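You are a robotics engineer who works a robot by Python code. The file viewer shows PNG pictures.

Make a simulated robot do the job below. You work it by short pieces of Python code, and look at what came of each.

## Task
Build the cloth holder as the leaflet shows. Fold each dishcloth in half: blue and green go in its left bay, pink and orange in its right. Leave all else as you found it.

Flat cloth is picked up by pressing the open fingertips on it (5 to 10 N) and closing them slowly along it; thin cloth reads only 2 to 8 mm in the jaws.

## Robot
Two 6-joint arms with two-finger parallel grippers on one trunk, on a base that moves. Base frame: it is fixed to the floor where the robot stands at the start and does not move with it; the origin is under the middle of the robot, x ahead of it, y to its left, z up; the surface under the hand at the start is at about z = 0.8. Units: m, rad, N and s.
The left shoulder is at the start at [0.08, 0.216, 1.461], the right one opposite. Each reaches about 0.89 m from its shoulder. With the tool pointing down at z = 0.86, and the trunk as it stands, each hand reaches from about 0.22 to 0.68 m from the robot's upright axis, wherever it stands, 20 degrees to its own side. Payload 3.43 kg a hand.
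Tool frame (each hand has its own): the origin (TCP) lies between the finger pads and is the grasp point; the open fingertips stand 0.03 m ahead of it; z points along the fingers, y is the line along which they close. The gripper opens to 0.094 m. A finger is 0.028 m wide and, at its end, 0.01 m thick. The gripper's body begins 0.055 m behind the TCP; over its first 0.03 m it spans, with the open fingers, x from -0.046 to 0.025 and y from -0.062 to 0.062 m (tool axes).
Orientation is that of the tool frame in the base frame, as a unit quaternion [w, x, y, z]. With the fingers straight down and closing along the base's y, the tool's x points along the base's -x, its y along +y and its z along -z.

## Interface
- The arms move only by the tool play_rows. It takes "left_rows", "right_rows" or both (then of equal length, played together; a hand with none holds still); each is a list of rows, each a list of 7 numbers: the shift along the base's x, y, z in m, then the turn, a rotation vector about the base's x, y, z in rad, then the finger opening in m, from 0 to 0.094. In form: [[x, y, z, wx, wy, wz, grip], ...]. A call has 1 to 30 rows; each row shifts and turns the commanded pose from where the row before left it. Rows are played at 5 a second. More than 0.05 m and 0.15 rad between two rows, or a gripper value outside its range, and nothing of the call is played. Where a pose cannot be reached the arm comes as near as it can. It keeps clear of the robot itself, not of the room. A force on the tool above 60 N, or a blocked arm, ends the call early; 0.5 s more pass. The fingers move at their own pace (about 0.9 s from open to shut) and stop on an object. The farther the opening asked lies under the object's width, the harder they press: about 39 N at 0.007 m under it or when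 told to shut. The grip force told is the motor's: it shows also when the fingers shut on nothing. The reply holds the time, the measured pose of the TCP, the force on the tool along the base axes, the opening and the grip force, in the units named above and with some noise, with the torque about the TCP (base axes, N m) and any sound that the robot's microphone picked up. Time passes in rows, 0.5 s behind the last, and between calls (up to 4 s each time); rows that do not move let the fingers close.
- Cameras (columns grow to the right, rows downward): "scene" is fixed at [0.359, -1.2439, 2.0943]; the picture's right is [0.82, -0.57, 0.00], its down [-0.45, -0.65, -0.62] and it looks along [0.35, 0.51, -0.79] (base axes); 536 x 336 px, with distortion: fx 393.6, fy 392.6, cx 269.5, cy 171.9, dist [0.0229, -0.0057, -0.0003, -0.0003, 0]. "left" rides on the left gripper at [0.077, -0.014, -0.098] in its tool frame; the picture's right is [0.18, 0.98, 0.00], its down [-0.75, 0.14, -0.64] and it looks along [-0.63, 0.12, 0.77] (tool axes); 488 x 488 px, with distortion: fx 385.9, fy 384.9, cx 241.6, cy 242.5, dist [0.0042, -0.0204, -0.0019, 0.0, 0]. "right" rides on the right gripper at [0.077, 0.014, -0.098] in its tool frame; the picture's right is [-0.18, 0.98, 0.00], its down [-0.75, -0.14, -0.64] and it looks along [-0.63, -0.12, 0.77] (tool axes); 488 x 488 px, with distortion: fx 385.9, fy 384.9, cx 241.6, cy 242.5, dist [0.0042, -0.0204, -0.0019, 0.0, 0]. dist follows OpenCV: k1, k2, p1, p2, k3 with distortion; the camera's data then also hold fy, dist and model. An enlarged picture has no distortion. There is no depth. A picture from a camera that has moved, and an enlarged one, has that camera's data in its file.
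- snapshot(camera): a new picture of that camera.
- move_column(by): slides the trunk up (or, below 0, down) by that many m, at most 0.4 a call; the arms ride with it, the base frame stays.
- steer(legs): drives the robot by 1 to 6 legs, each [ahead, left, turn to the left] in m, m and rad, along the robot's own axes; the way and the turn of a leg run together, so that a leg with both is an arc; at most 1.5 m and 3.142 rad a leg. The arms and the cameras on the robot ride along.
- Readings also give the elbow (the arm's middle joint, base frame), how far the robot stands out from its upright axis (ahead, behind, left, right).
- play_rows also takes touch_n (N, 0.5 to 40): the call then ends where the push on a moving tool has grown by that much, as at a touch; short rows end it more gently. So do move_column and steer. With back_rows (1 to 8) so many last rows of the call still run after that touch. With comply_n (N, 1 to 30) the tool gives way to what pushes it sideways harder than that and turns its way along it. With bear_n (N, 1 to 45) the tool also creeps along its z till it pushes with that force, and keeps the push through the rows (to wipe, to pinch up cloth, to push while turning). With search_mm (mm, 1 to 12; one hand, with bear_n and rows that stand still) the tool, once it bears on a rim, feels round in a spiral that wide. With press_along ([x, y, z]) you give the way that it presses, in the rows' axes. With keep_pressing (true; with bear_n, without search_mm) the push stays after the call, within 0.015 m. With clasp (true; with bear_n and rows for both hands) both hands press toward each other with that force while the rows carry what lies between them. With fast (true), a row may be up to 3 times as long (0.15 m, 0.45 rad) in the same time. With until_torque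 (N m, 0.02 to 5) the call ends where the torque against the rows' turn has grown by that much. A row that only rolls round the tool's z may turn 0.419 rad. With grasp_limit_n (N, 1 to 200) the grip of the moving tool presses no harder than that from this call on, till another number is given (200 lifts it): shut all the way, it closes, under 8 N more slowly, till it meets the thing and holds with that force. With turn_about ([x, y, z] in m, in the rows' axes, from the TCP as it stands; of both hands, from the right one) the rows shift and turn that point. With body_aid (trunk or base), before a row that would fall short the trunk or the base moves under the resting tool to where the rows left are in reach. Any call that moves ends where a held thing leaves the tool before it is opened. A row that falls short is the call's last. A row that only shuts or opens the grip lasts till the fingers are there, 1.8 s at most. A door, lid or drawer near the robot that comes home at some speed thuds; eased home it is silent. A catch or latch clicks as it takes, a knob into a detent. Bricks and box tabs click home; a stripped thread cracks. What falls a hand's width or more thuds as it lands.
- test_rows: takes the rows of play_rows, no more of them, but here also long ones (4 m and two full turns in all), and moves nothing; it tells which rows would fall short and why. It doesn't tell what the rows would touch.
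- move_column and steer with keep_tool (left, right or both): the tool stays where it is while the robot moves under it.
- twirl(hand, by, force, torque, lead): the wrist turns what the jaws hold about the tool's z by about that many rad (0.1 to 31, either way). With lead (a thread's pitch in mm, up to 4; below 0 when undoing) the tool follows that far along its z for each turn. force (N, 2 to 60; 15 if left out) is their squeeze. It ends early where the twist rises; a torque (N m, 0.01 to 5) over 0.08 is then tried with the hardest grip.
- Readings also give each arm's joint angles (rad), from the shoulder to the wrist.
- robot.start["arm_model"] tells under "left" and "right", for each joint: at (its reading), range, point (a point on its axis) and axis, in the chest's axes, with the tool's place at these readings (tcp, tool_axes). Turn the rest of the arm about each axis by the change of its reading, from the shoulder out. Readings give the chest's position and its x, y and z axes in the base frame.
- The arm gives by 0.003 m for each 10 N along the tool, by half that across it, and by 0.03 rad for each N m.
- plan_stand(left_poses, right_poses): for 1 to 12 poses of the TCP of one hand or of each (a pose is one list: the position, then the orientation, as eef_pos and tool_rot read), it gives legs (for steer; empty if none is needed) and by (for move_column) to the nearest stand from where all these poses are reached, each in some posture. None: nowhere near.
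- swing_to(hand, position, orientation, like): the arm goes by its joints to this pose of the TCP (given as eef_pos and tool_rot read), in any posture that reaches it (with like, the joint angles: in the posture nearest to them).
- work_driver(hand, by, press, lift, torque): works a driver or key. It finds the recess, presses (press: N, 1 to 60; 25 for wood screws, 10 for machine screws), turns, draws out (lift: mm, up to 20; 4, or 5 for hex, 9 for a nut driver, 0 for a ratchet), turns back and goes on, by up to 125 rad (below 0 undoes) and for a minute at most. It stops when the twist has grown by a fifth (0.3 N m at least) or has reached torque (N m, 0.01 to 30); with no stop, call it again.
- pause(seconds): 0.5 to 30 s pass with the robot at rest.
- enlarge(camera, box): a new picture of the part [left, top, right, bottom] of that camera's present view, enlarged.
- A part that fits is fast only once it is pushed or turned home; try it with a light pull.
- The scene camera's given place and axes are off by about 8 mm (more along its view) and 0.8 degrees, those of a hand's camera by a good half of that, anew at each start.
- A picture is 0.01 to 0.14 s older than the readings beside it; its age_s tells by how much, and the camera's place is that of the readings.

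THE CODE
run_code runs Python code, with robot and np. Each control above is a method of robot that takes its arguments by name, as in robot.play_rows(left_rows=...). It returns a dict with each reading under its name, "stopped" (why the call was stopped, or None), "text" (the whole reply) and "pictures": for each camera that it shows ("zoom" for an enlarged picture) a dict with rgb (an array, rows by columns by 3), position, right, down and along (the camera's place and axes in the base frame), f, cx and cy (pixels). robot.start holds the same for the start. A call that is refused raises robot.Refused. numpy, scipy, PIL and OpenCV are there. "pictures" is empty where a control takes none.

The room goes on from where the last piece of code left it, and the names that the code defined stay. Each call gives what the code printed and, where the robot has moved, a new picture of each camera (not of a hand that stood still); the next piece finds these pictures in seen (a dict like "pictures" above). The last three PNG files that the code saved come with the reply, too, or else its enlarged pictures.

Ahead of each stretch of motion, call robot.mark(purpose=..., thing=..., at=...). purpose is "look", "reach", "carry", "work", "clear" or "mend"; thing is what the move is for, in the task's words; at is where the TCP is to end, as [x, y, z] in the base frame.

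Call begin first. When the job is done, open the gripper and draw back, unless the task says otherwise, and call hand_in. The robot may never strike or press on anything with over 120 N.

Request:
begin()

```text
The code runs in /workdir/runs/start0.
time_s: 0.0
left_eef_pos: [0.519, 0.3491, 1.0199]
left_tool_rot: [0.0, 0.0, 1.0, 0.0]
left_wrist_force: [0.1, 0.1, 0.0]
left_ft_torque: [0.0, 0.01, 0.01]
left_width: 0.0939
left_finger_force: 0.1
left_joint angles: [0.295, 0.335, 0.0, 1.653, 0.0, -1.988, -0.295]
left_elbow: [0.2293, 0.2648, 1.1327]
right_eef_pos: [0.5326, -0.1337, 0.9531]
right_tool_rot: [0.001, 0.0, 1.0, 0.001]
right_wrist_force: [0.4, -0.8, 0.0]
right_ft_torque: [-0.04, 0.01, 0.02]
right_width: 0.094
right_finger_force: 0.1
right_joint angles: [-0.18, 0.297, 0.0, 1.494, 0.0, -1.789, 0.18]
right_elbow: [0.2212, -0.1893, 1.1252]
trunk travel left (down, up): [-0.792, 0.048]
robot x, y, heading: [0.0006, -0.0009, -0.003]
stands out: [0.578, 0.332, 0.412, 0.304]
chest position: [-0.0003, -0.0005, 1.4613]
chest axes: [[1.0, 0.0, -0.0002], [0.0, 1.0, 0.0], [0.0002, 0.0, 1.0]]
at 0 s; pictures: scene, right, left
```

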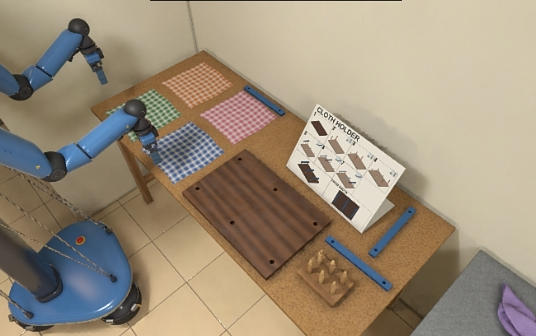

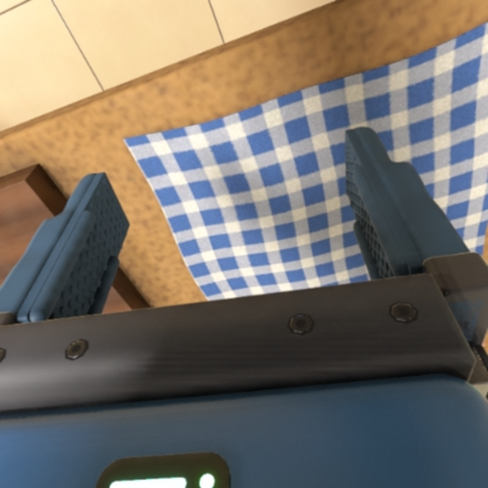

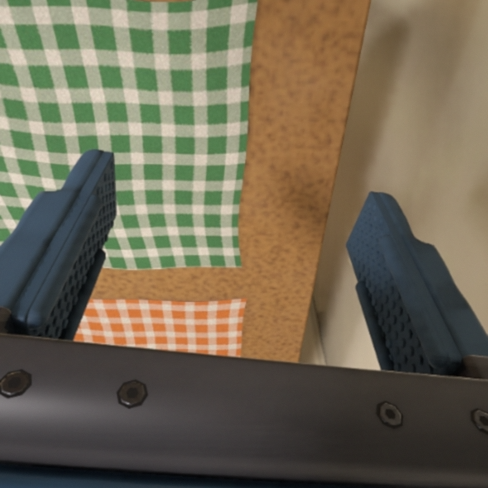

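```python
from PIL import Image
import cv2
print(robot.start.keys())
def save(p,name):
    Image.fromarray(p['rgb']).save(name)
r=robot.enlarge(camera="scene",box=[280,95,412,240]); z=r['pictures']['zoom']; print(z['rgb'].shape, {k:v for k,v in z.items() if k!='rgb'}); save(z,'leaf.png')
r=robot.enlarge(camera="scene",box=[285,195,425,315]); z2=r['pictures']['zoom']; save(z2,'pegs.png')
r=robot.enlarge(camera="scene",box=[170,140,340,290]); z3=r['pictures']['zoom']; save(z3,'board.png')
print({k:v for k,v in robot.start['pictures']['scene'].items() if k!='rgb'})
print(robot.start['arm_model'])
```

```text
dict_keys(['stopped', 'text', 'time_s', 'left_eef_pos', 'left_tool_rot', 'left_wrist_force', 'left_ft_torque', 'left_width', 'left_finger_force', 'left_joint angles', 'left_elbow', 'right_eef_pos', 'right_tool_rot', 'right_wrist_force', 'right_ft_torque', 'right_width', 'right_finger_force', 'right_joint angles', 'right_elbow', 'trunk travel left (down, up)', 'robot x, y, heading', 'stands out', 'chest position', 'chest axes', 'pictures', 'arm_model'])
(332, 536, 3) {'position': array([ 0.359 , -1.2439,  2.0943]), 'right': array([ 0.8232, -0.5677,  0.    ]), 'down': array([-0.4464, -0.6472, -0.618 ]), 'along': array([ 0.3508,  0.5087, -0.7862]), 'f': 899.0, 'cx': 93.6, 'cy': 175.9, 'age_s': 0.094}
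{'position': array([ 0.359 , -1.2439,  2.0943]), 'right': array([ 0.8232, -0.5677,  0.    ]), 'down': array([-0.4464, -0.6472, -0.618 ]), 'along': array([ 0.3508,  0.5087, -0.7862]), 'f': 393.6, 'cx': 269.5, 'cy': 171.9, 'fy': 392.6, 'dist': array([ 0.0229, -0.0057, -0.0003, -0.0003,  0.    ]), 'model': 'radial', 'age_s': 0.094}
{'left': {'at': [0.29548, 0.33598, 0.0, 1.65213, 0.0, -1.98793, -0.29548], 'range': [[-1.8675, 1.8675], [-1.15192, 2.16421], [0.0, 0.0], [0.03491, 2.56563], [-2.86234, 2.86234], [-2.00713, 2.00713], [-3.00197, 3.00197]], 'point': [[0.0796, 0.2156, 0.1021], [0.0796, 0.2156, 0.0002], [0.114, 0.226, -0.1024], [0.2275, 0.2605, -0.3297], [0.3307, 0.292, -0.3223], [0.5195, 0.3494, -0.2348], [0.5195, 0.3494, -0.3048]], 'axis': [[-0.0002, 0.0, 1.0], [0.2912, -0.9567, 0.0], [0.0, 0.0, 0.0], [0.2912, -0.9567, 0.0], [-0.8745, -0.2662, -0.4054], [0.2912, -0.9567, 0.0], [-0.0002, -0.0001, 1.0]], 'slides': [False, False, False, False, False, False, False], 'tcp': [0.5196, 0.3495, -0.4398], 'tool_axes': [[-1.0, 0.0, -0.0002], [0.0, 1.0, 0.0001], [0.0002, 0.0001, -1.0]]}, 'right': {'at': [-0.17907, 0.29601, 0.0, 1.49348, 0.0, -1.78966, 0.17907], 'range': [[-1.8675, 1.8675], [-1.15192, 2.16421], [0.0, 0.0], [0.03491, 2.56563], [-2.86234, 2.86234], [-2.00713, 2.00713], [-3.00197, 3.00197]], 'point': [[0.0796, -0.2157, 0.1021], [0.0796, -0.2157, 0.0002], [0.1109, -0.21, -0.1038], [0.2186, -0.1905, -0.3356], [0.3241, -0.1714, -0.3497], [0.5315, -0.1339, -0.3027], [0.5316, -0.1339, -0.3727]], 'axis': [[0.0002, 0.0, -1.0], [0.1781, -0.984, 0.0], [0.0, 0.0, 0.0], [0.1781, -0.984, 0.0], [0.9605, 0.1738, 0.2173], [0.1781, -0.984, 0.0], [0.0002, 0.0, -1.0]], 'slides': [False, False, False, False, False, False, False], 'tcp': [0.5316, -0.1339, -0.5077], 'tool_axes': [[-1.0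, -0.0001, -0.0002], [-0.0001, 1.0, 0.0], [0.0002, 0.0, -1.0]]}}
at 0 s; pictures: leaf.png, pegs.png, board.png
```

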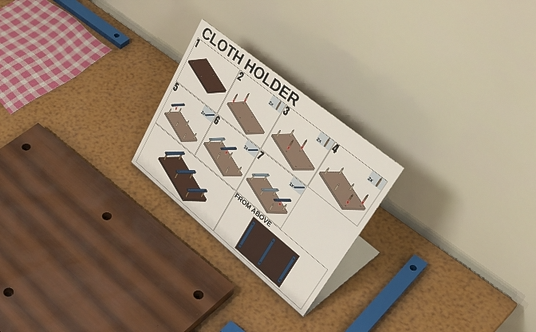

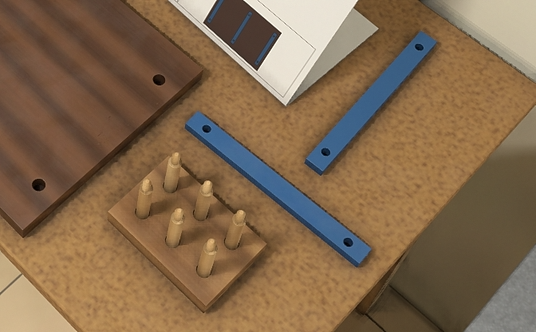

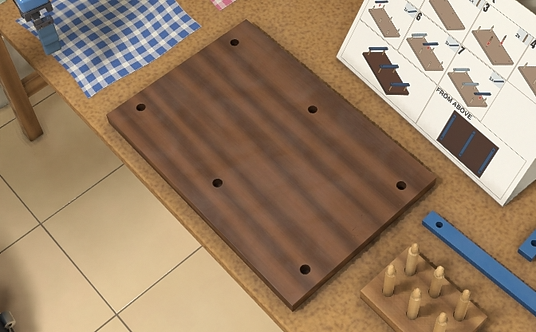

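```python
def zoom(cam,box,name,scale=2):
    r=robot.enlarge(camera=cam,box=box); z=r['pictures']['zoom']
    im=Image.fromarray(z['rgb']); 
    if scale!=1: im=im.resize((int(im.width*scale),int(im.height*scale)),Image.BICUBIC)
    im.save(name); return z
z=zoom("scene",[296,103,376,155],'a.png')
z=zoom("scene",[330,135,410,195],'b.png')
z=zoom("scene",[287,135,367,195],'c.png')
print(z['rgb'].shape,z['f'])
```

```text
(332, 536, 3) 2173.5
at 0 s; pictures: a.png, b.png, c.png
```

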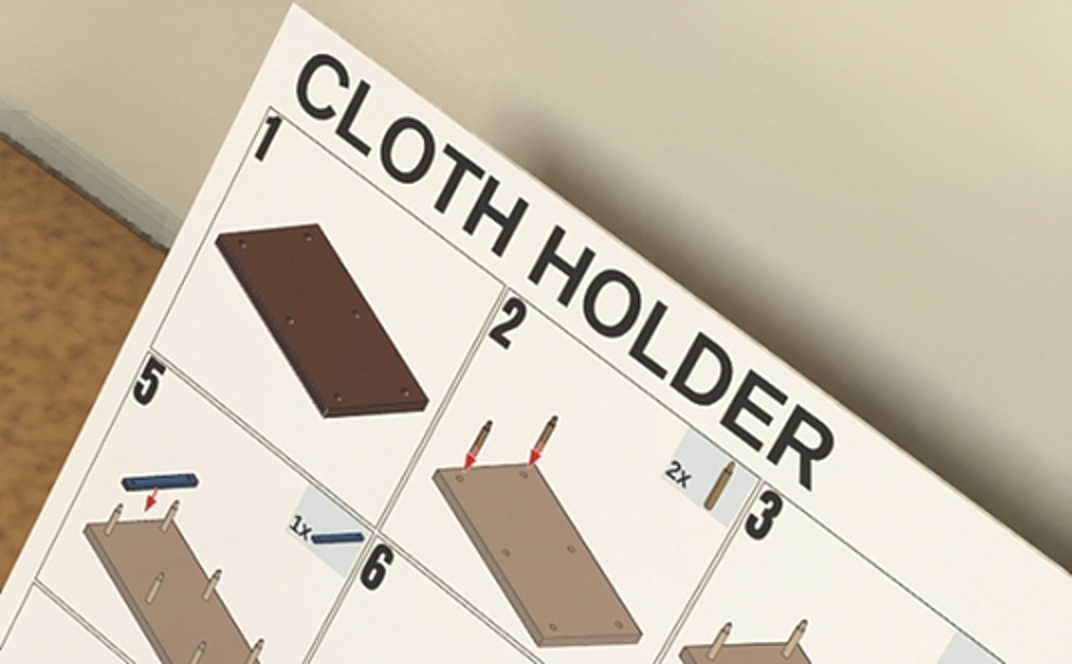

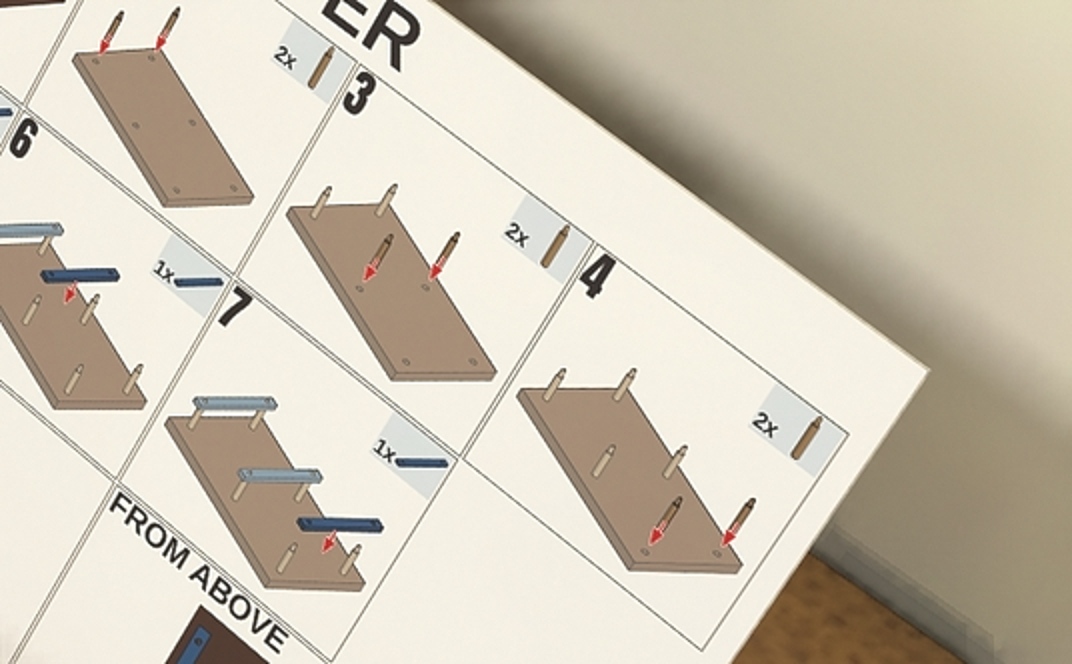

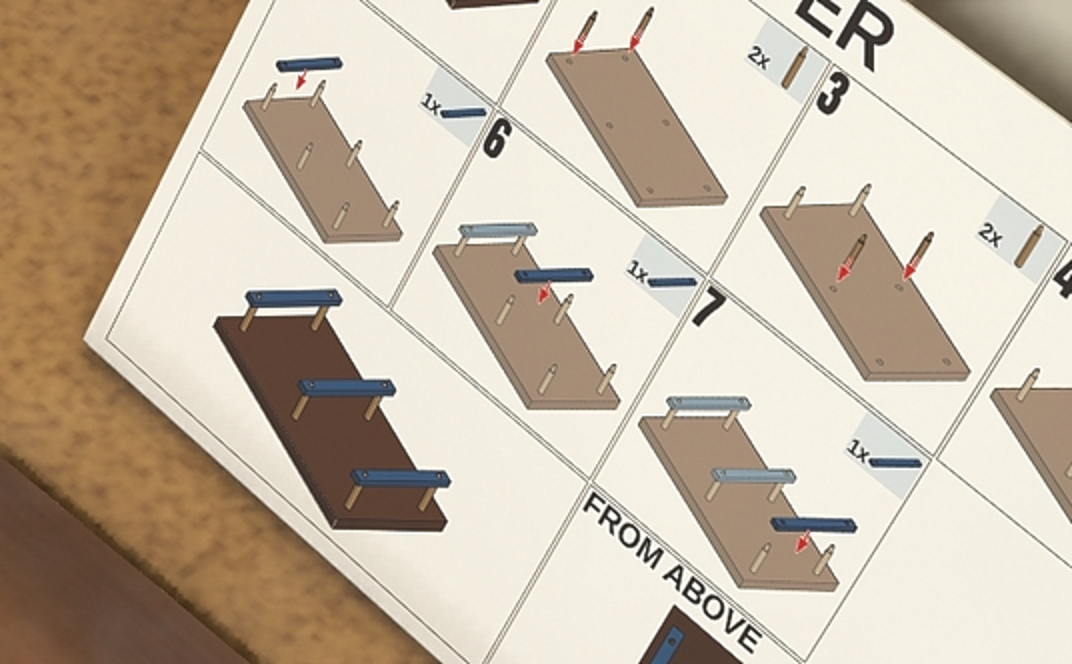

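```python
za=zoom("scene",[310,175,390,235],'a.png')
zp=zoom("scene",[290,245,370,305],'b.png')
zr=zoom("scene",[315,200,425,295],'c.png')
```

```text
at 0 s; pictures: a.png, b.png, c.png
```

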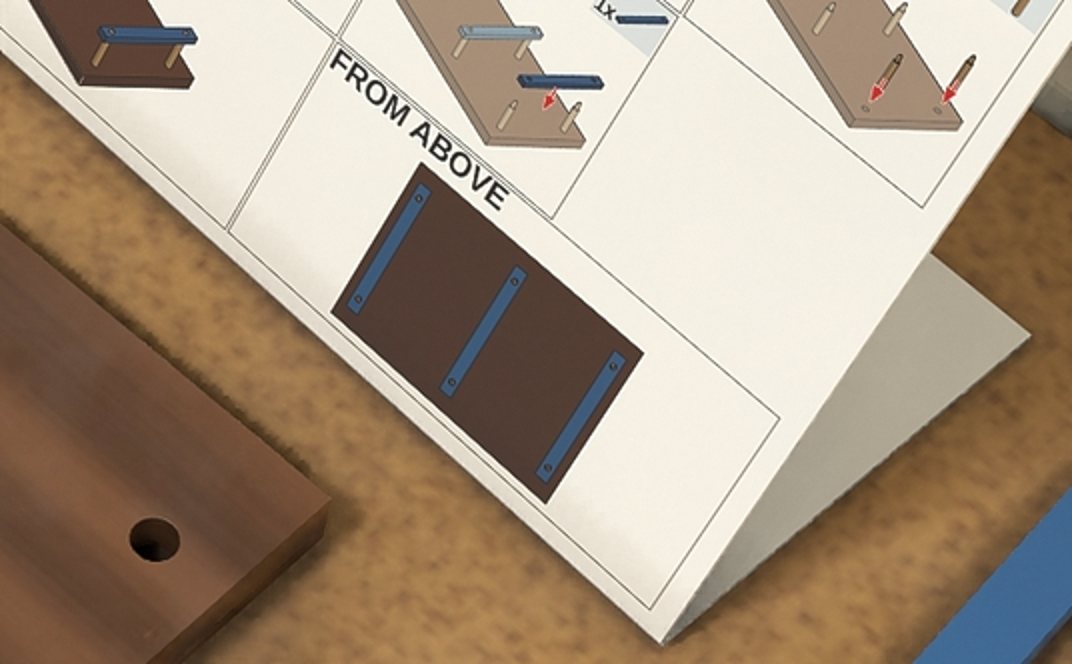

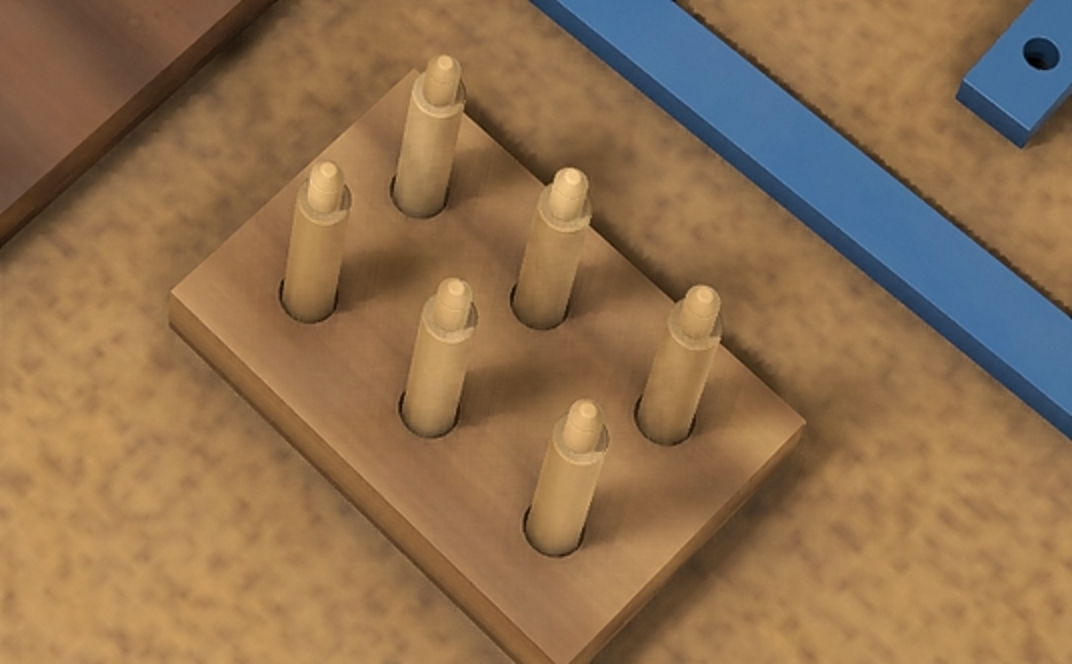

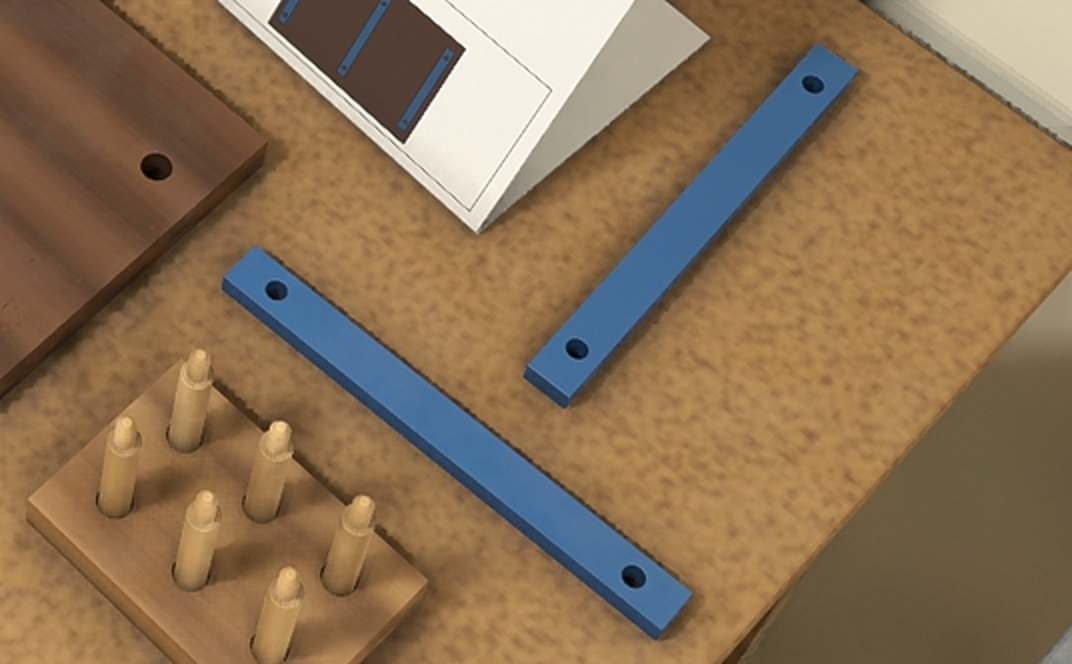

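```python
zc=zoom("scene",[90,50,300,190],'a.png')
zr3=zoom("scene",[225,75,305,125],'b.png')
zs=zoom("scene",[0,0,536,336],'c.png')
```

```text
at 0 s; pictures: a.png, b.png, c.png
```

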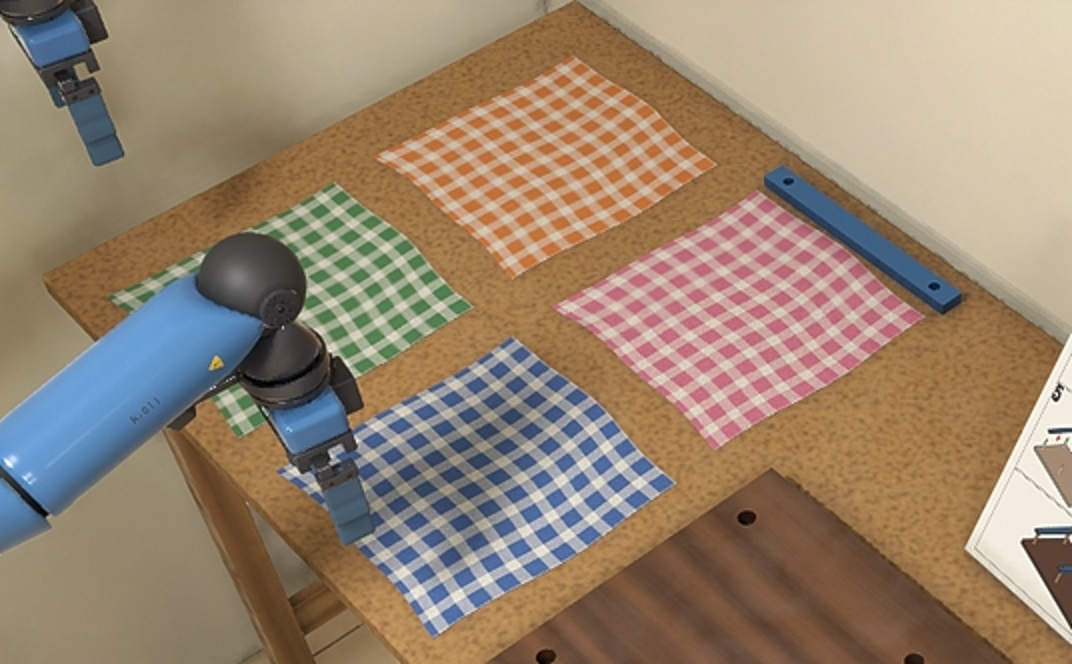

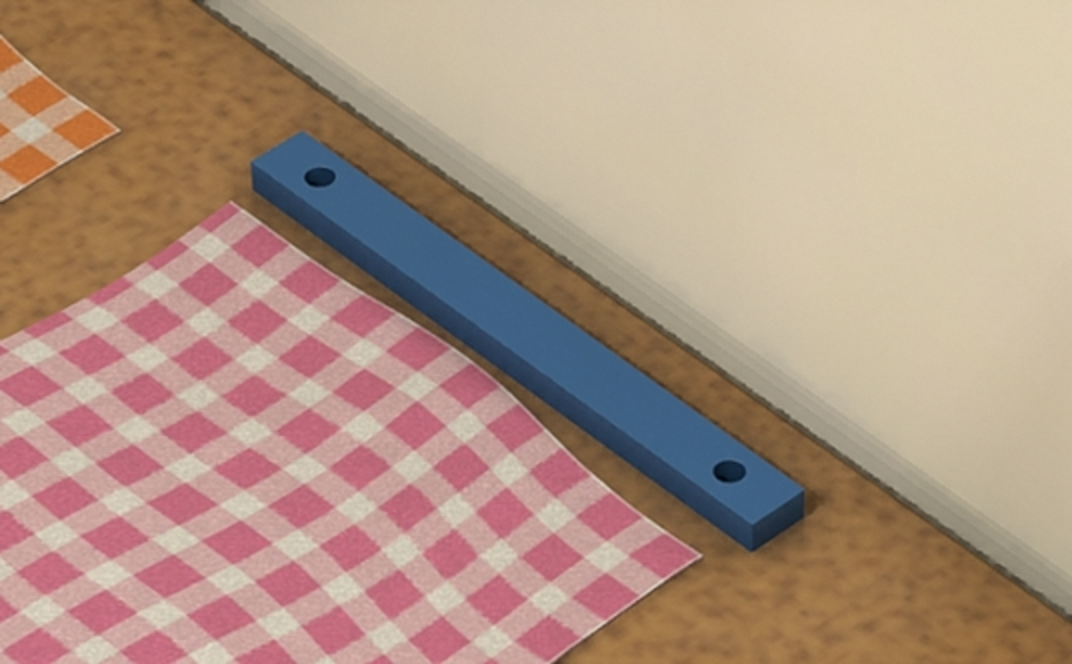

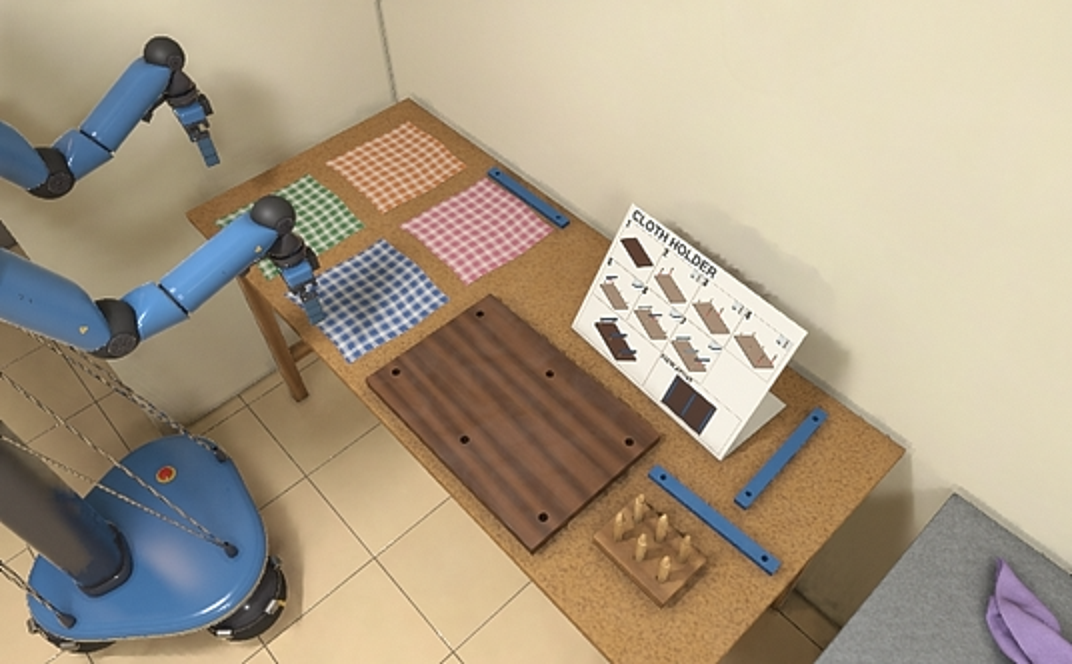

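```python
from scipy.spatial.transform import Rotation as Rot
def ray(p,u,v):
    f=p['f']; fy=p.get('fy',f)
    x=(u-p['cx'])/f; y=(v-p['cy'])/fy
    if 'dist' in p and p['dist'] is not None:
        K=np.array([[f,0,p['cx']],[0,fy,p['cy']],[0,0,1]])
        x,y=cv2.undistortPoints(np.array([[[u,v]]],float),K,np.array(p['dist'],float))[0,0]
    d=np.array(p['right'])*x+np.array(p['down'])*y+np.array(p['along'])
    return np.array(p['position']),d/np.linalg.norm(d)
def hit(p,u,v,z):
    o,d=ray(p,u,v); return o+d*(z-o[2])/d[2]
def proj(p,X):
    X=np.atleast_2d(X)-np.array(p['position'])
    c=np.stack([X@np.array(p['right']),X@np.array(p['down']),X@np.array(p['along'])],1)
    f=p['f']; fy=p.get('fy',f)
    K=np.array([[f,0,p['cx']],[0,fy,p['cy']],[0,0,1]])
    d=np.array(p['dist'],float) if p.get('dist') is not None else np.zeros(5)
    return cv2.projectPoints(c.reshape(-1,1,3),np.zeros(3),np.zeros(3),K,d)[0].reshape(-1,2)
def tri(obs):
    A=np.zeros((3,3));b=np.zeros(3)
    for p,u,v in obs:
        o,d=ray(p,u,v); M=np.eye(3)-np.outer(d,d); A+=M;b+=M@o
    X=np.linalg.solve(A,b)
    return X,[np.linalg.norm(np.cross(X-ray(p,u,v)[0],ray(p,u,v)[1])) for p,u,v in obs]
def s2(u,v,s=2): return ((u+.5)/s-.5,(v+.5)/s-.5)
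np.set_printoptions(precision=4,suppress=True,linewidth=150)
P0=robot.start['pictures']
print('blue corner', tri([(zc,*s2(434,636)),(P0['right'],124,139)]))
print('green corner', tri([(zc,*s2(333,183)),(P0['left'],241,267)]))
print('orange corner', tri([(zc,*s2(377,157)),(P0['left'],245,299)]))
for n,pts in dict(blue=[(434,636),(676,483),(513,338),(277,470)],green=[(237,437),(472,307),(333,183),(109,299)],pink=[(718,448),(924,316),(759,191),(555,307)],orange=[(513,277),(717,164),(573,57),(377,157)]).items():
    print(n,[hit(zc,*s2(*q),0.8)[:2] for q in pts])
print('table',[hit(zs,*s2(*q),0.8)[:2] for q in [(187,214),(408,97),(905,451),(610,663)]])
print('board',[hit(zs,*s2(*q),0.82)[:2] for q in [(367,378),(491,295),(660,436),(533,546)]])
print('holes',[hit(zs,*s2(*q),0.82)[:2] for q in [(396,372),(480,314),(465,440),(549,374),(542,517),(629,442)]])
print('pegs',[hit(zp,*s2(*q),0.82)[:2] for q in [(309,297),(420,192),(430,412),(541,302),(554,530),(665,418)]])
print('rails',[hit(zr,*s2(*q),0.812)[:2] for q in [(276,290),(634,577),(576,349),(813,84)]],[hit(zr3,*s2(*q),0.812)[:2] for q in [(319,177),(729,471)]])
print('leaf',[hit(zs,*s2(*q),0.8)[:2] for q in [(572,327),(721,459),(787,404)]])
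# top-down rectified
def ortho(p,x0,x1,y0,y1,z,res=0.001):
    xs=np.arange(x1,x0,-res); ys=np.arange(y1,y0,-res)
    Y,X=np.meshgrid(ys,xs)
    Pn=np.stack([X.ravel(),Y.ravel(),np.full(X.size,z)],1)
    uv=proj(p,Pn).reshape(X.shape+(2,)).astype(np.float32)
    return cv2.remap(np.ascontiguousarray(p['rgb']),uv[...,0],uv[...,1],cv2.INTER_CUBIC)
Image.fromarray(ortho(zs,0.3,1.2,-1.3,0.55,0.8,0.0015)).save('a.png')
```

```text
blue corner (array([ 0.572 , -0.2275,  0.7825]), [np.float64(0.01016822772184227), np.float64(0.010168227721842121)])
green corner (array([0.763 , 0.3947, 0.7761]), [np.float64(0.00019082669281783897), np.float64(0.0001908266928175807)])
orange corner (array([0.8217, 0.4109, 0.7737]), [np.float64(0.0004359865727258148), np.float64(0.00043598657272602494)])
blue [array([ 0.579, -0.237]), array([ 0.8397, -0.2046]), array([0.8042, 0.049 ]), array([0.5442, 0.0185])]
green [array([0.5299, 0.0785]), array([0.791 , 0.1112]), array([0.7555, 0.3647]), array([0.4974, 0.3277])]
pink [array([ 0.8941, -0.1895]), array([ 1.1542, -0.1549]), array([1.1199, 0.0977]), array([0.859 , 0.0643])]
orange [array([0.8449, 0.1269]), array([1.1063, 0.1604]), array([1.0695, 0.4122]), array([0.8121, 0.3773])]
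table [array([0.4548, 0.394 ]), array([1.1245, 0.5108]), array([ 1.3556, -1.0232]), array([ 0.6574, -1.0105])]
board [array([ 0.5883, -0.3051]), array([ 0.9114, -0.2592]), array([ 0.9842, -0.7416]), array([ 0.6623, -0.7861])]
holes [array([ 0.6432, -0.325 ]), array([ 0.8631, -0.2915]), array([ 0.6754, -0.5393]), array([ 0.8939, -0.5039]), array([ 0.7057, -0.7507]), array([ 0.9276, -0.7185])]
pegs [array([ 0.7924, -0.8565]), array([ 0.8429, -0.8487]), array([ 0.7997, -0.9067]), array([ 0.8506, -0.8986]), array([ 0.807 , -0.9565]), array([ 0.8575, -0.9489])]
rails [array([ 0.9369, -0.8092]), array([ 0.979 , -1.0275]), array([ 1.0418, -0.9226]), array([ 1.262 , -0.8797])] [array([1.1463, 0.0804]), array([ 1.18  , -0.1368])]
leaf [array([ 1.0138, -0.4191]), array([ 1.0561, -0.8376]), array([ 1.2489, -0.8201])]
at 0 s; pictures: a.png
```

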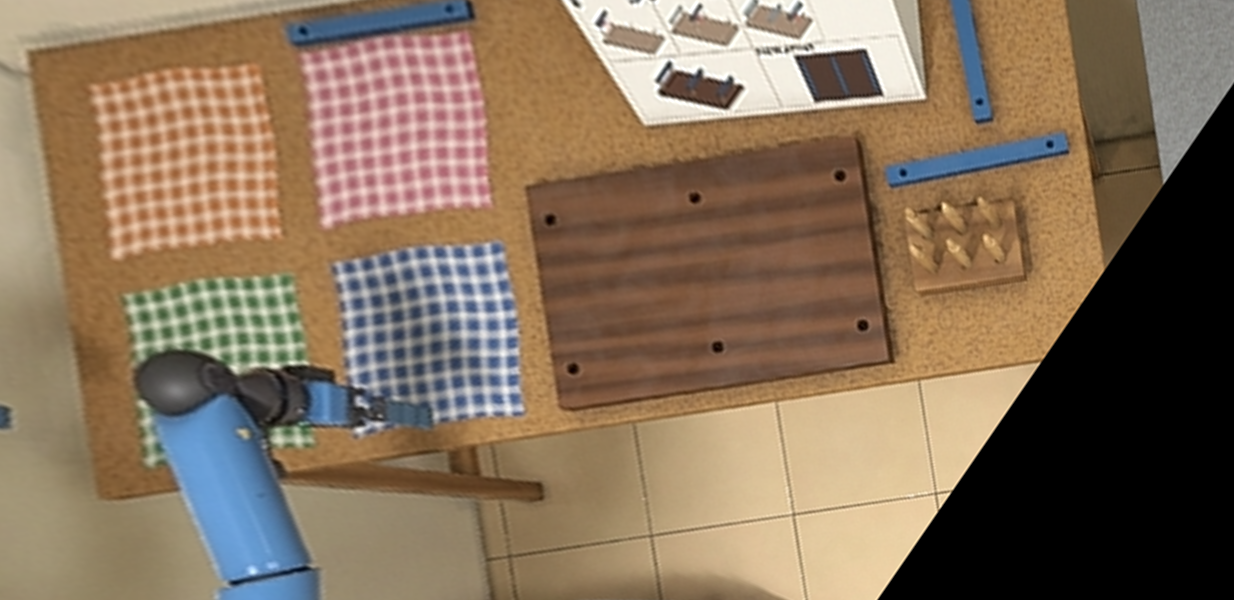

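```python
zb=zoom("scene",[0,130,200,336],'a.png')
zh1=zoom("scene",[110,110,190,170],'b.png')
zh2=zoom("scene",[60,35,140,90],'c.png')
for nm,zz in (('right',zh1),('left',zh2)):
    c=np.array(robot.start[nm+'_eef_pos'])
    pts=[c+np.array([sx*0.014,sy*0.052,-0.03]) for sy in (-1,1) for sx in (-1,1)]
    print(nm,(proj(zz,np.array(pts))+.5)*2-.5)
```

```text
right [[505.0508 592.1958]
 [579.4314 557.162 ]
 [386.8068 408.7216]
 [459.4295 376.0047]]
left [[464.3862 587.5939]
 [540.3634 559.0119]
 [368.0884 437.4606]
 [442.3253 410.5698]]
at 0 s; pictures: a.png, b.png, c.png
```

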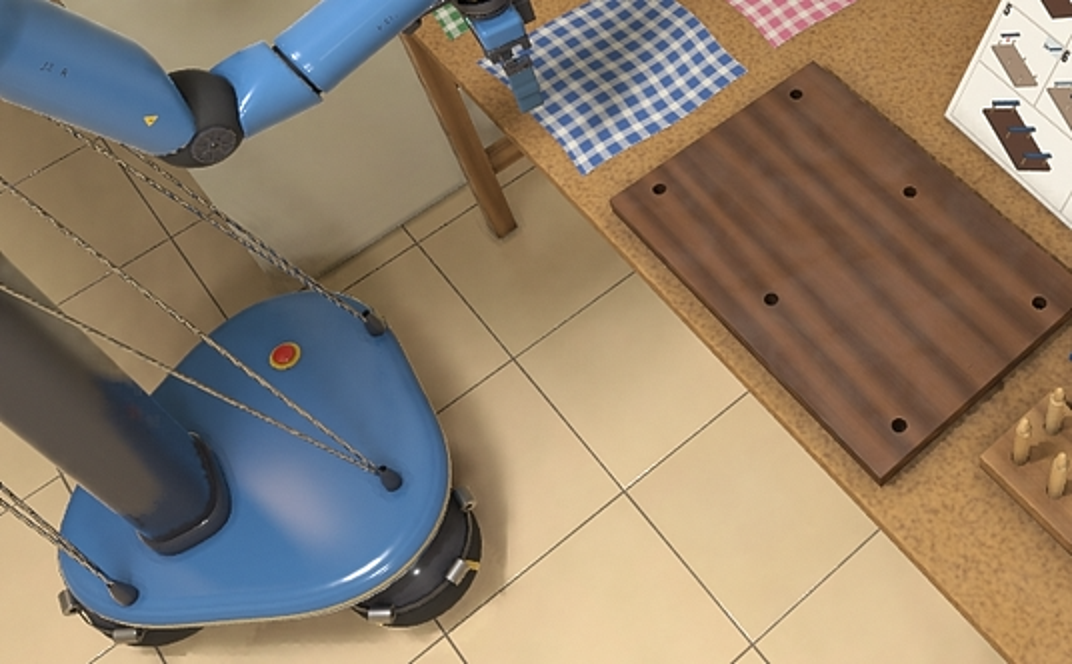

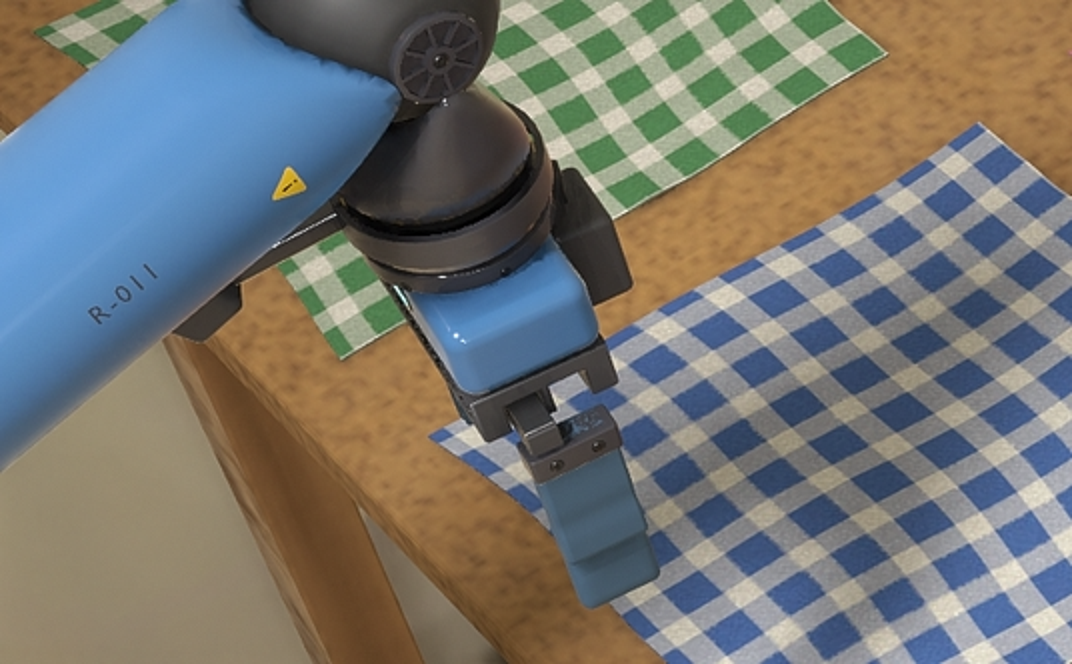

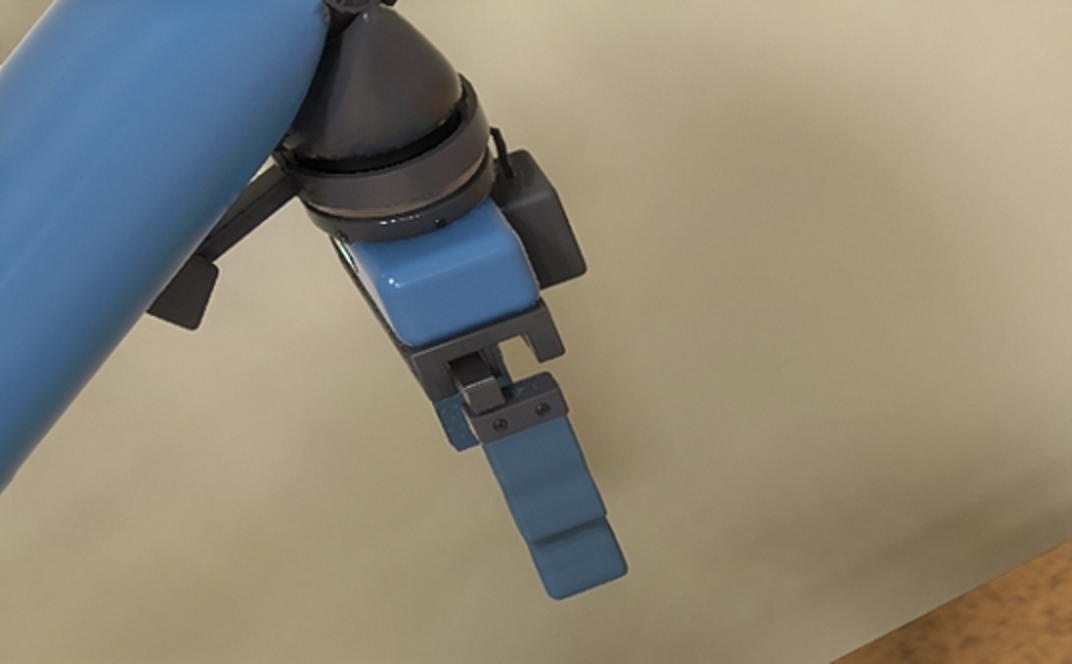

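```python
from scipy.optimize import least_squares
def corr(p,c):
    # c: shift (3) in camera axes, rotation (3) in camera axes
    R=np.stack([p['right'],p['down'],p['along']],1).astype(float)
    U,_,Vt=np.linalg.svd(R); R=U@Vt
    q=dict(p); q['position']=np.array(p['position'])+R@c[:3]
    R2=R@Rot.from_rotvec(c[3:6]).as_matrix()
    q['right'],q['down'],q['along']=R2[:,0],R2[:,1],R2[:,2]
    return q
# precise hole pixels
def darkblob(z,uv,rad=14):
    g=z['rgb'].astype(float).sum(2)
    u,v=int(round(uv[0])),int(round(uv[1]))
    w=g[max(v-rad,0):v+rad+1,max(u-rad,0):u+rad+1]
    return w
holes_px=[(198,186),(240,157),(232.5,220),(274.5,187),(271,258.5),(314.5,221)]
ZH=[]
tiles=[]
for (u,v) in holes_px:
    z=robot.enlarge(camera='scene',box=[u-44,v-28,u+44,v+28])['pictures']['zoom']; ZH.append(z)
    h,w=z['rgb'].shape[:2]
    tiles.append(cv2.resize(z['rgb'][h//2-40:h//2+40,w//2-40:w//2+40],None,fx=4,fy=4,interpolation=cv2.INTER_CUBIC))
Image.fromarray(np.vstack([np.hstack(tiles[:3]),np.hstack(tiles[3:])])).save('a.png')
zL=zoom('left',[180,230,300,350],'b.png',1)
zR=zoom('right',[0,100,200,300],'c.png',1)
print(zL['rgb'].shape)
```

```text
(488, 488, 3)
at 0 s; pictures: a.png, b.png, c.png
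```

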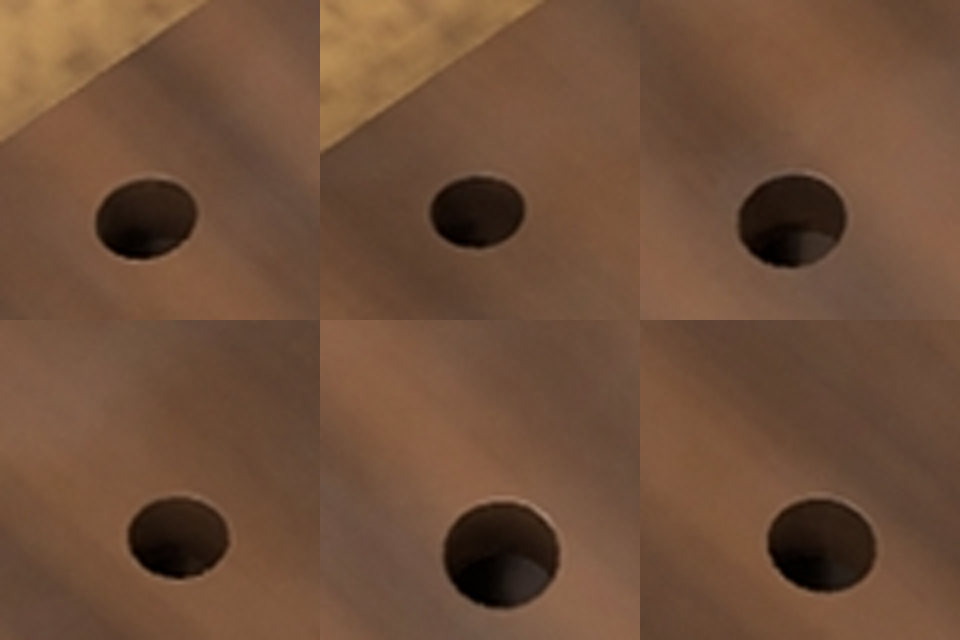

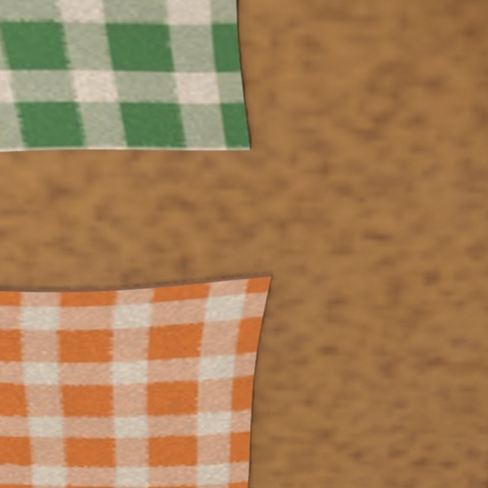

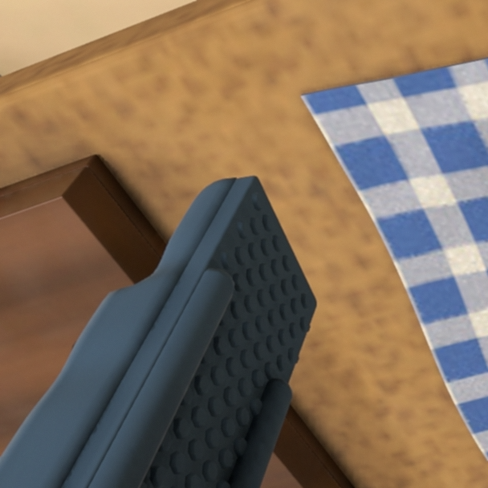

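```python
hc=[(146.5,218),(477.5-320,211.5),(792-640,220.5),(178.5,537.5-320),(501.5-320,555-320),(822-640,545.5-320)]
HO=[]
for z,(a,b) in zip(ZH,hc):
    h,w=z['rgb'].shape[:2]
    HO.append((z,w//2-40+(a+.5)/4-.5,h//2-40+(b+.5)/4-.5))
def res(x):
    cs,cl,cr=x[0:6],x[6:12],x[12:18]; zt,tb=x[18:20]; ox,oy,th,d1,d2=x[20:25]
    r=[]
    r+=list(cs[:3]/np.array([.006,.006,.012]))+list(cs[3:]/0.011)
    for c in (cl,cr): r+=list(c[:3]/0.003)+list(c[3:]/0.006)
    for nm,zz,uv in (('right',zh1,(622.5,594.5)),('left',zh2,(591,588))):
        X=np.array(robot.start[nm+'_eef_pos'])+np.array([0,-0.057,-0.029])
        o,d=ray(corr(zz,cs),*s2(*uv)); r+=list(np.cross(X-o,d)/0.0015)
    for (a,ua,b,cb,ub,z) in [(zc,(434,636),zR,cr,(302,96),zt+.002),(zc,(333,183),zL,cl,(250,149),zt+.002),(zc,(377,157),zL,cl,(271,276),zt+.002),(zb,(611,201),zR,cr,(63,196),zt+tb)]:
        r+=list((hit(corr(a,cs),*s2(*ua),z)-hit(corr(b,cb),*ub,z))[:2]/0.002)
    r+=list((hit(corr(zR,cr),63,196,zt+tb)-hit(corr(zR,cr),97,154,zt))[:2]/0.001)
    A=np.array([np.cos(th),np.sin(th)]);L=np.array([-np.sin(th),np.cos(th)])
    for k,(z,u,v) in enumerate(HO):
        X=np.array([ox,oy])+A*d1*(k%2-.5)-L*d2*(k//2-1)
        r+=list((hit(corr(z,cs),u,v,zt+tb)[:2]-X)/0.0003)
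    return np.array(r)
x0=np.zeros(25); x0[18:]=[0.8,0.02,0.78,-0.52,0.14,0.22,0.215]
sol=least_squares(res,x0); print(sol.x, sol.cost); print(res(sol.x))
cov=np.linalg.inv(sol.jac.T@sol.jac); print(np.sqrt(np.diag(cov)))
CS=sol.x[:6]; ZT=sol.x[18]; TH=sol.x[22]
def T(p): 
    return np.array([np.cos(TH)*p[0]+np.sin(TH)*p[1],-np.sin(TH)*p[0]+np.cos(TH)*p[1],*p[2:]])
def B(p): 
    return np.array([np.cos(TH)*p[0]-np.sin(TH)*p[1],np.sin(TH)*p[0]+np.cos(TH)*p[1],*p[2:]])
def sh(z,uv,zz): return hit(corr(z,CS),*s2(*uv),zz)
print('table',[T(sh(zs,q,ZT))[:2] for q in [(187,214),(408,97),(905,451),(610,663)]])
print('holes',[T(hit(corr(z,CS),u,v,ZT+sol.x[19]))[:2] for z,u,v in HO])
print('pegs',[T(sh(zp,q,ZT+.02))[:2] for q in [(309,297),(420,192),(430,412),(541,302),(554,530),(665,418)]])
print('floor wall',[T(sh(zb,q,0))[:2] for q in [(320,280),(405,225),(470,185)]],'leg',T(sh(zb,(505,235),0)))
for zz in (0.2,0.25,0.3): print('anchors',zz,[sh(zb,q,zz)[:2] for q in [(375,325),(390,482),(122,595),(445,470)]])
```

```text
[-0.0039 -0.0022  0.0042  0.0006 -0.0141 -0.     -0.0008 -0.0027 -0.0004  0.0035 -0.0021  0.0011  0.0017  0.0021  0.0005 -0.0029  0.0015 -0.0006
  0.7983  0.0235  0.7668 -0.5053  0.1555  0.2216  0.2165] 7.524081034425438
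[-0.6444 -0.3725  0.3508  0.057  -1.2817 -0.0027 -0.2803 -0.9085 -0.1375  0.578  -0.3507  0.1815  0.5615  0.6892  0.1517 -0.4779  0.2518 -0.0978
 -0.8186  0.2001  0.0573  0.7426 -0.2053 -0.1769  0.3914  1.0042 -1.8539  0.591   1.3741 -0.8707  0.0875 -0.7125  0.4414 -0.4509  0.2253 -0.2852
 -0.0761  0.2528 -0.042   0.2415 -0.0705 -0.1477 -0.1548 -0.1379  0.1181  0.0764]
[0.0046 0.0033 0.0082 0.0017 0.0032 0.0036 0.0026 0.0022 0.003  0.0047 0.0054 0.006  0.0025 0.0022 0.0029 0.0055 0.0056 0.0058 0.0028 0.0011 0.0026
 0.0028 0.0035 0.0014 0.0011]
table [array([0.4892, 0.3509]), array([1.1703, 0.3622]), array([ 1.1648, -1.1961]), array([ 0.4815, -1.0812])]
holes [array([ 0.5685, -0.4016]), array([ 0.7901, -0.4014]), array([ 0.5684, -0.6179]), array([ 0.79 , -0.618]), array([ 0.5684, -0.8345]), array([ 0.7901, -0.8344])]
pegs [array([ 0.6374, -0.9488]), array([ 0.6884, -0.9486]), array([ 0.6372, -0.9997]), array([ 0.6885, -0.9991]), array([ 0.6369, -1.05  ]), array([ 0.6878, -1.0499])]
floor wall [array([0.2217, 0.4439]), array([0.4073, 0.4451]), array([0.5546, 0.4416])] leg [0.54   0.2865 0.    ]
anchors 0.2 [array([0.2185, 0.1673]), array([ 0.1394, -0.1187]), array([-0.2541, -0.0629]), array([ 0.2184, -0.1487])]
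anchors 0.25 [array([0.2222, 0.1302]), array([ 0.1451, -0.1482]), array([-0.2379, -0.0939]), array([ 0.2221, -0.1775])]
anchors 0.3 [array([0.2259, 0.093 ]), array([ 0.1509, -0.1778]), array([-0.2218, -0.125 ]), array([ 0.2258, -0.2063])]
at 0 s; pictures: none, as the robot has not moved
```

```python
def hitplane(p,uv,n,d):
    o,r=ray(p,*uv); n=np.array(n); return o+r*(d-n@o)/(n@r)
Lv=B([0,1,0]);Av=B([1,0,0])
zw=zoom('scene',[150,0,250,70],'a.png')
print('corner',[T(hitplane(corr(zs,CS),s2(*q),Lv,0.443)) for q in [(381,5),(393,90)]])
zb2=zoom('scene',[0,130,150,300],'b.png')
zb3=zoom('scene',[400,180,536,336],'c.png')
# posts
base=[(309,297),(420,192),(430,412),(541,302),(554,530),(665,418)]
tops=[(326,170),(444,63),(455,287),(571,177),(586,409),(703,294)]
shl=[(325,201),(440,94),(450,318),(565,208),(580,440),(695,325)]
for b,t,s in zip(base,tops,shl):
    X=sh(zp,b,ZT+.02); out=[]
    for q in (s,t):
        o,d=ray(corr(zp,CS),*s2(*q)); k=((X-o)[:2]@d[:2])/(d[:2]@d[:2]); out.append(o+k*d-X)
    print(out)
print('px size',np.linalg.norm(X-zp['position'])/zp['f']/2)
def vert(z,top,bot,zbot):
    X=sh(z,bot,zbot); o,d=ray(corr(z,CS),*s2(*top)); k=((X-o)[:2]@d[:2])/(d[:2]@d[:2]); return o+k*d-X
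print('block h',vert(zp,(171,292),(169,322),ZT),'rail h',vert(zr,(566,392),(563,408),ZT),vert(zr3,(752,523),(751,551),ZT))
print('railC corners',[T(sh(zr3,q,ZT+.016)) for q in [(252,163),(303,131),(805,491),(752,523)]])
print('rails',[T(sh(zr,q,ZT+.016))[:2] for q in [(276,290),(634,577),(576,349),(813,84)]],[T(sh(zr3,q,ZT+.016))[:2] for q in [(319,177),(729,471)]])
print('leaf',[T(sh(zs,q,ZT))[:2] for q in [(572,327),(721,459),(787,404)]])
```

```text
corner [array([1.1844, 0.443 , 1.0316]), array([1.1741, 0.443 , 0.7797])]
[array([ 0.0001, -0.0001,  0.0683]), array([-0.0007,  0.0008,  0.0887])]
[array([ 0.    , -0.    ,  0.0678]), array([-0.0004,  0.0005,  0.0878])]
[array([-0.0002,  0.0003,  0.0688]), array([-0.0006,  0.0007,  0.09  ])]
[array([-0.0001,  0.0002,  0.0668]), array([-0.0005,  0.0007,  0.0873])]
[array([-0.0001,  0.0002,  0.0683]), array([-0.0006,  0.0009,  0.0899])]
[array([-0.0002,  0.0002,  0.0681]), array([-0.0005,  0.0008,  0.0891])]
px size 0.00032159177672953397
block h [-0.0003  0.0002  0.0223] rail h [-0.0008  0.0016  0.0163] [ 0.0002 -0.0001  0.0135]
railC corners [array([ 1.1106, -0.0518,  0.8143]), array([ 1.1366, -0.0511,  0.8143]), array([ 1.136 , -0.322 ,  0.8143]), array([ 1.1112, -0.3207,  0.8143])]
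rails [array([ 0.7847, -0.9245]), array([ 0.7935, -1.1458]), array([ 0.8705, -1.0518]), array([ 1.0921, -1.0419])] [array([ 1.1235, -0.0752]), array([ 1.1237, -0.296 ])]
leaf [array([ 0.9206, -0.5482]), array([ 0.8995, -0.9691]), array([ 1.0911, -0.9803])]
at 0 s; pictures: a.png, b.png, c.png
```

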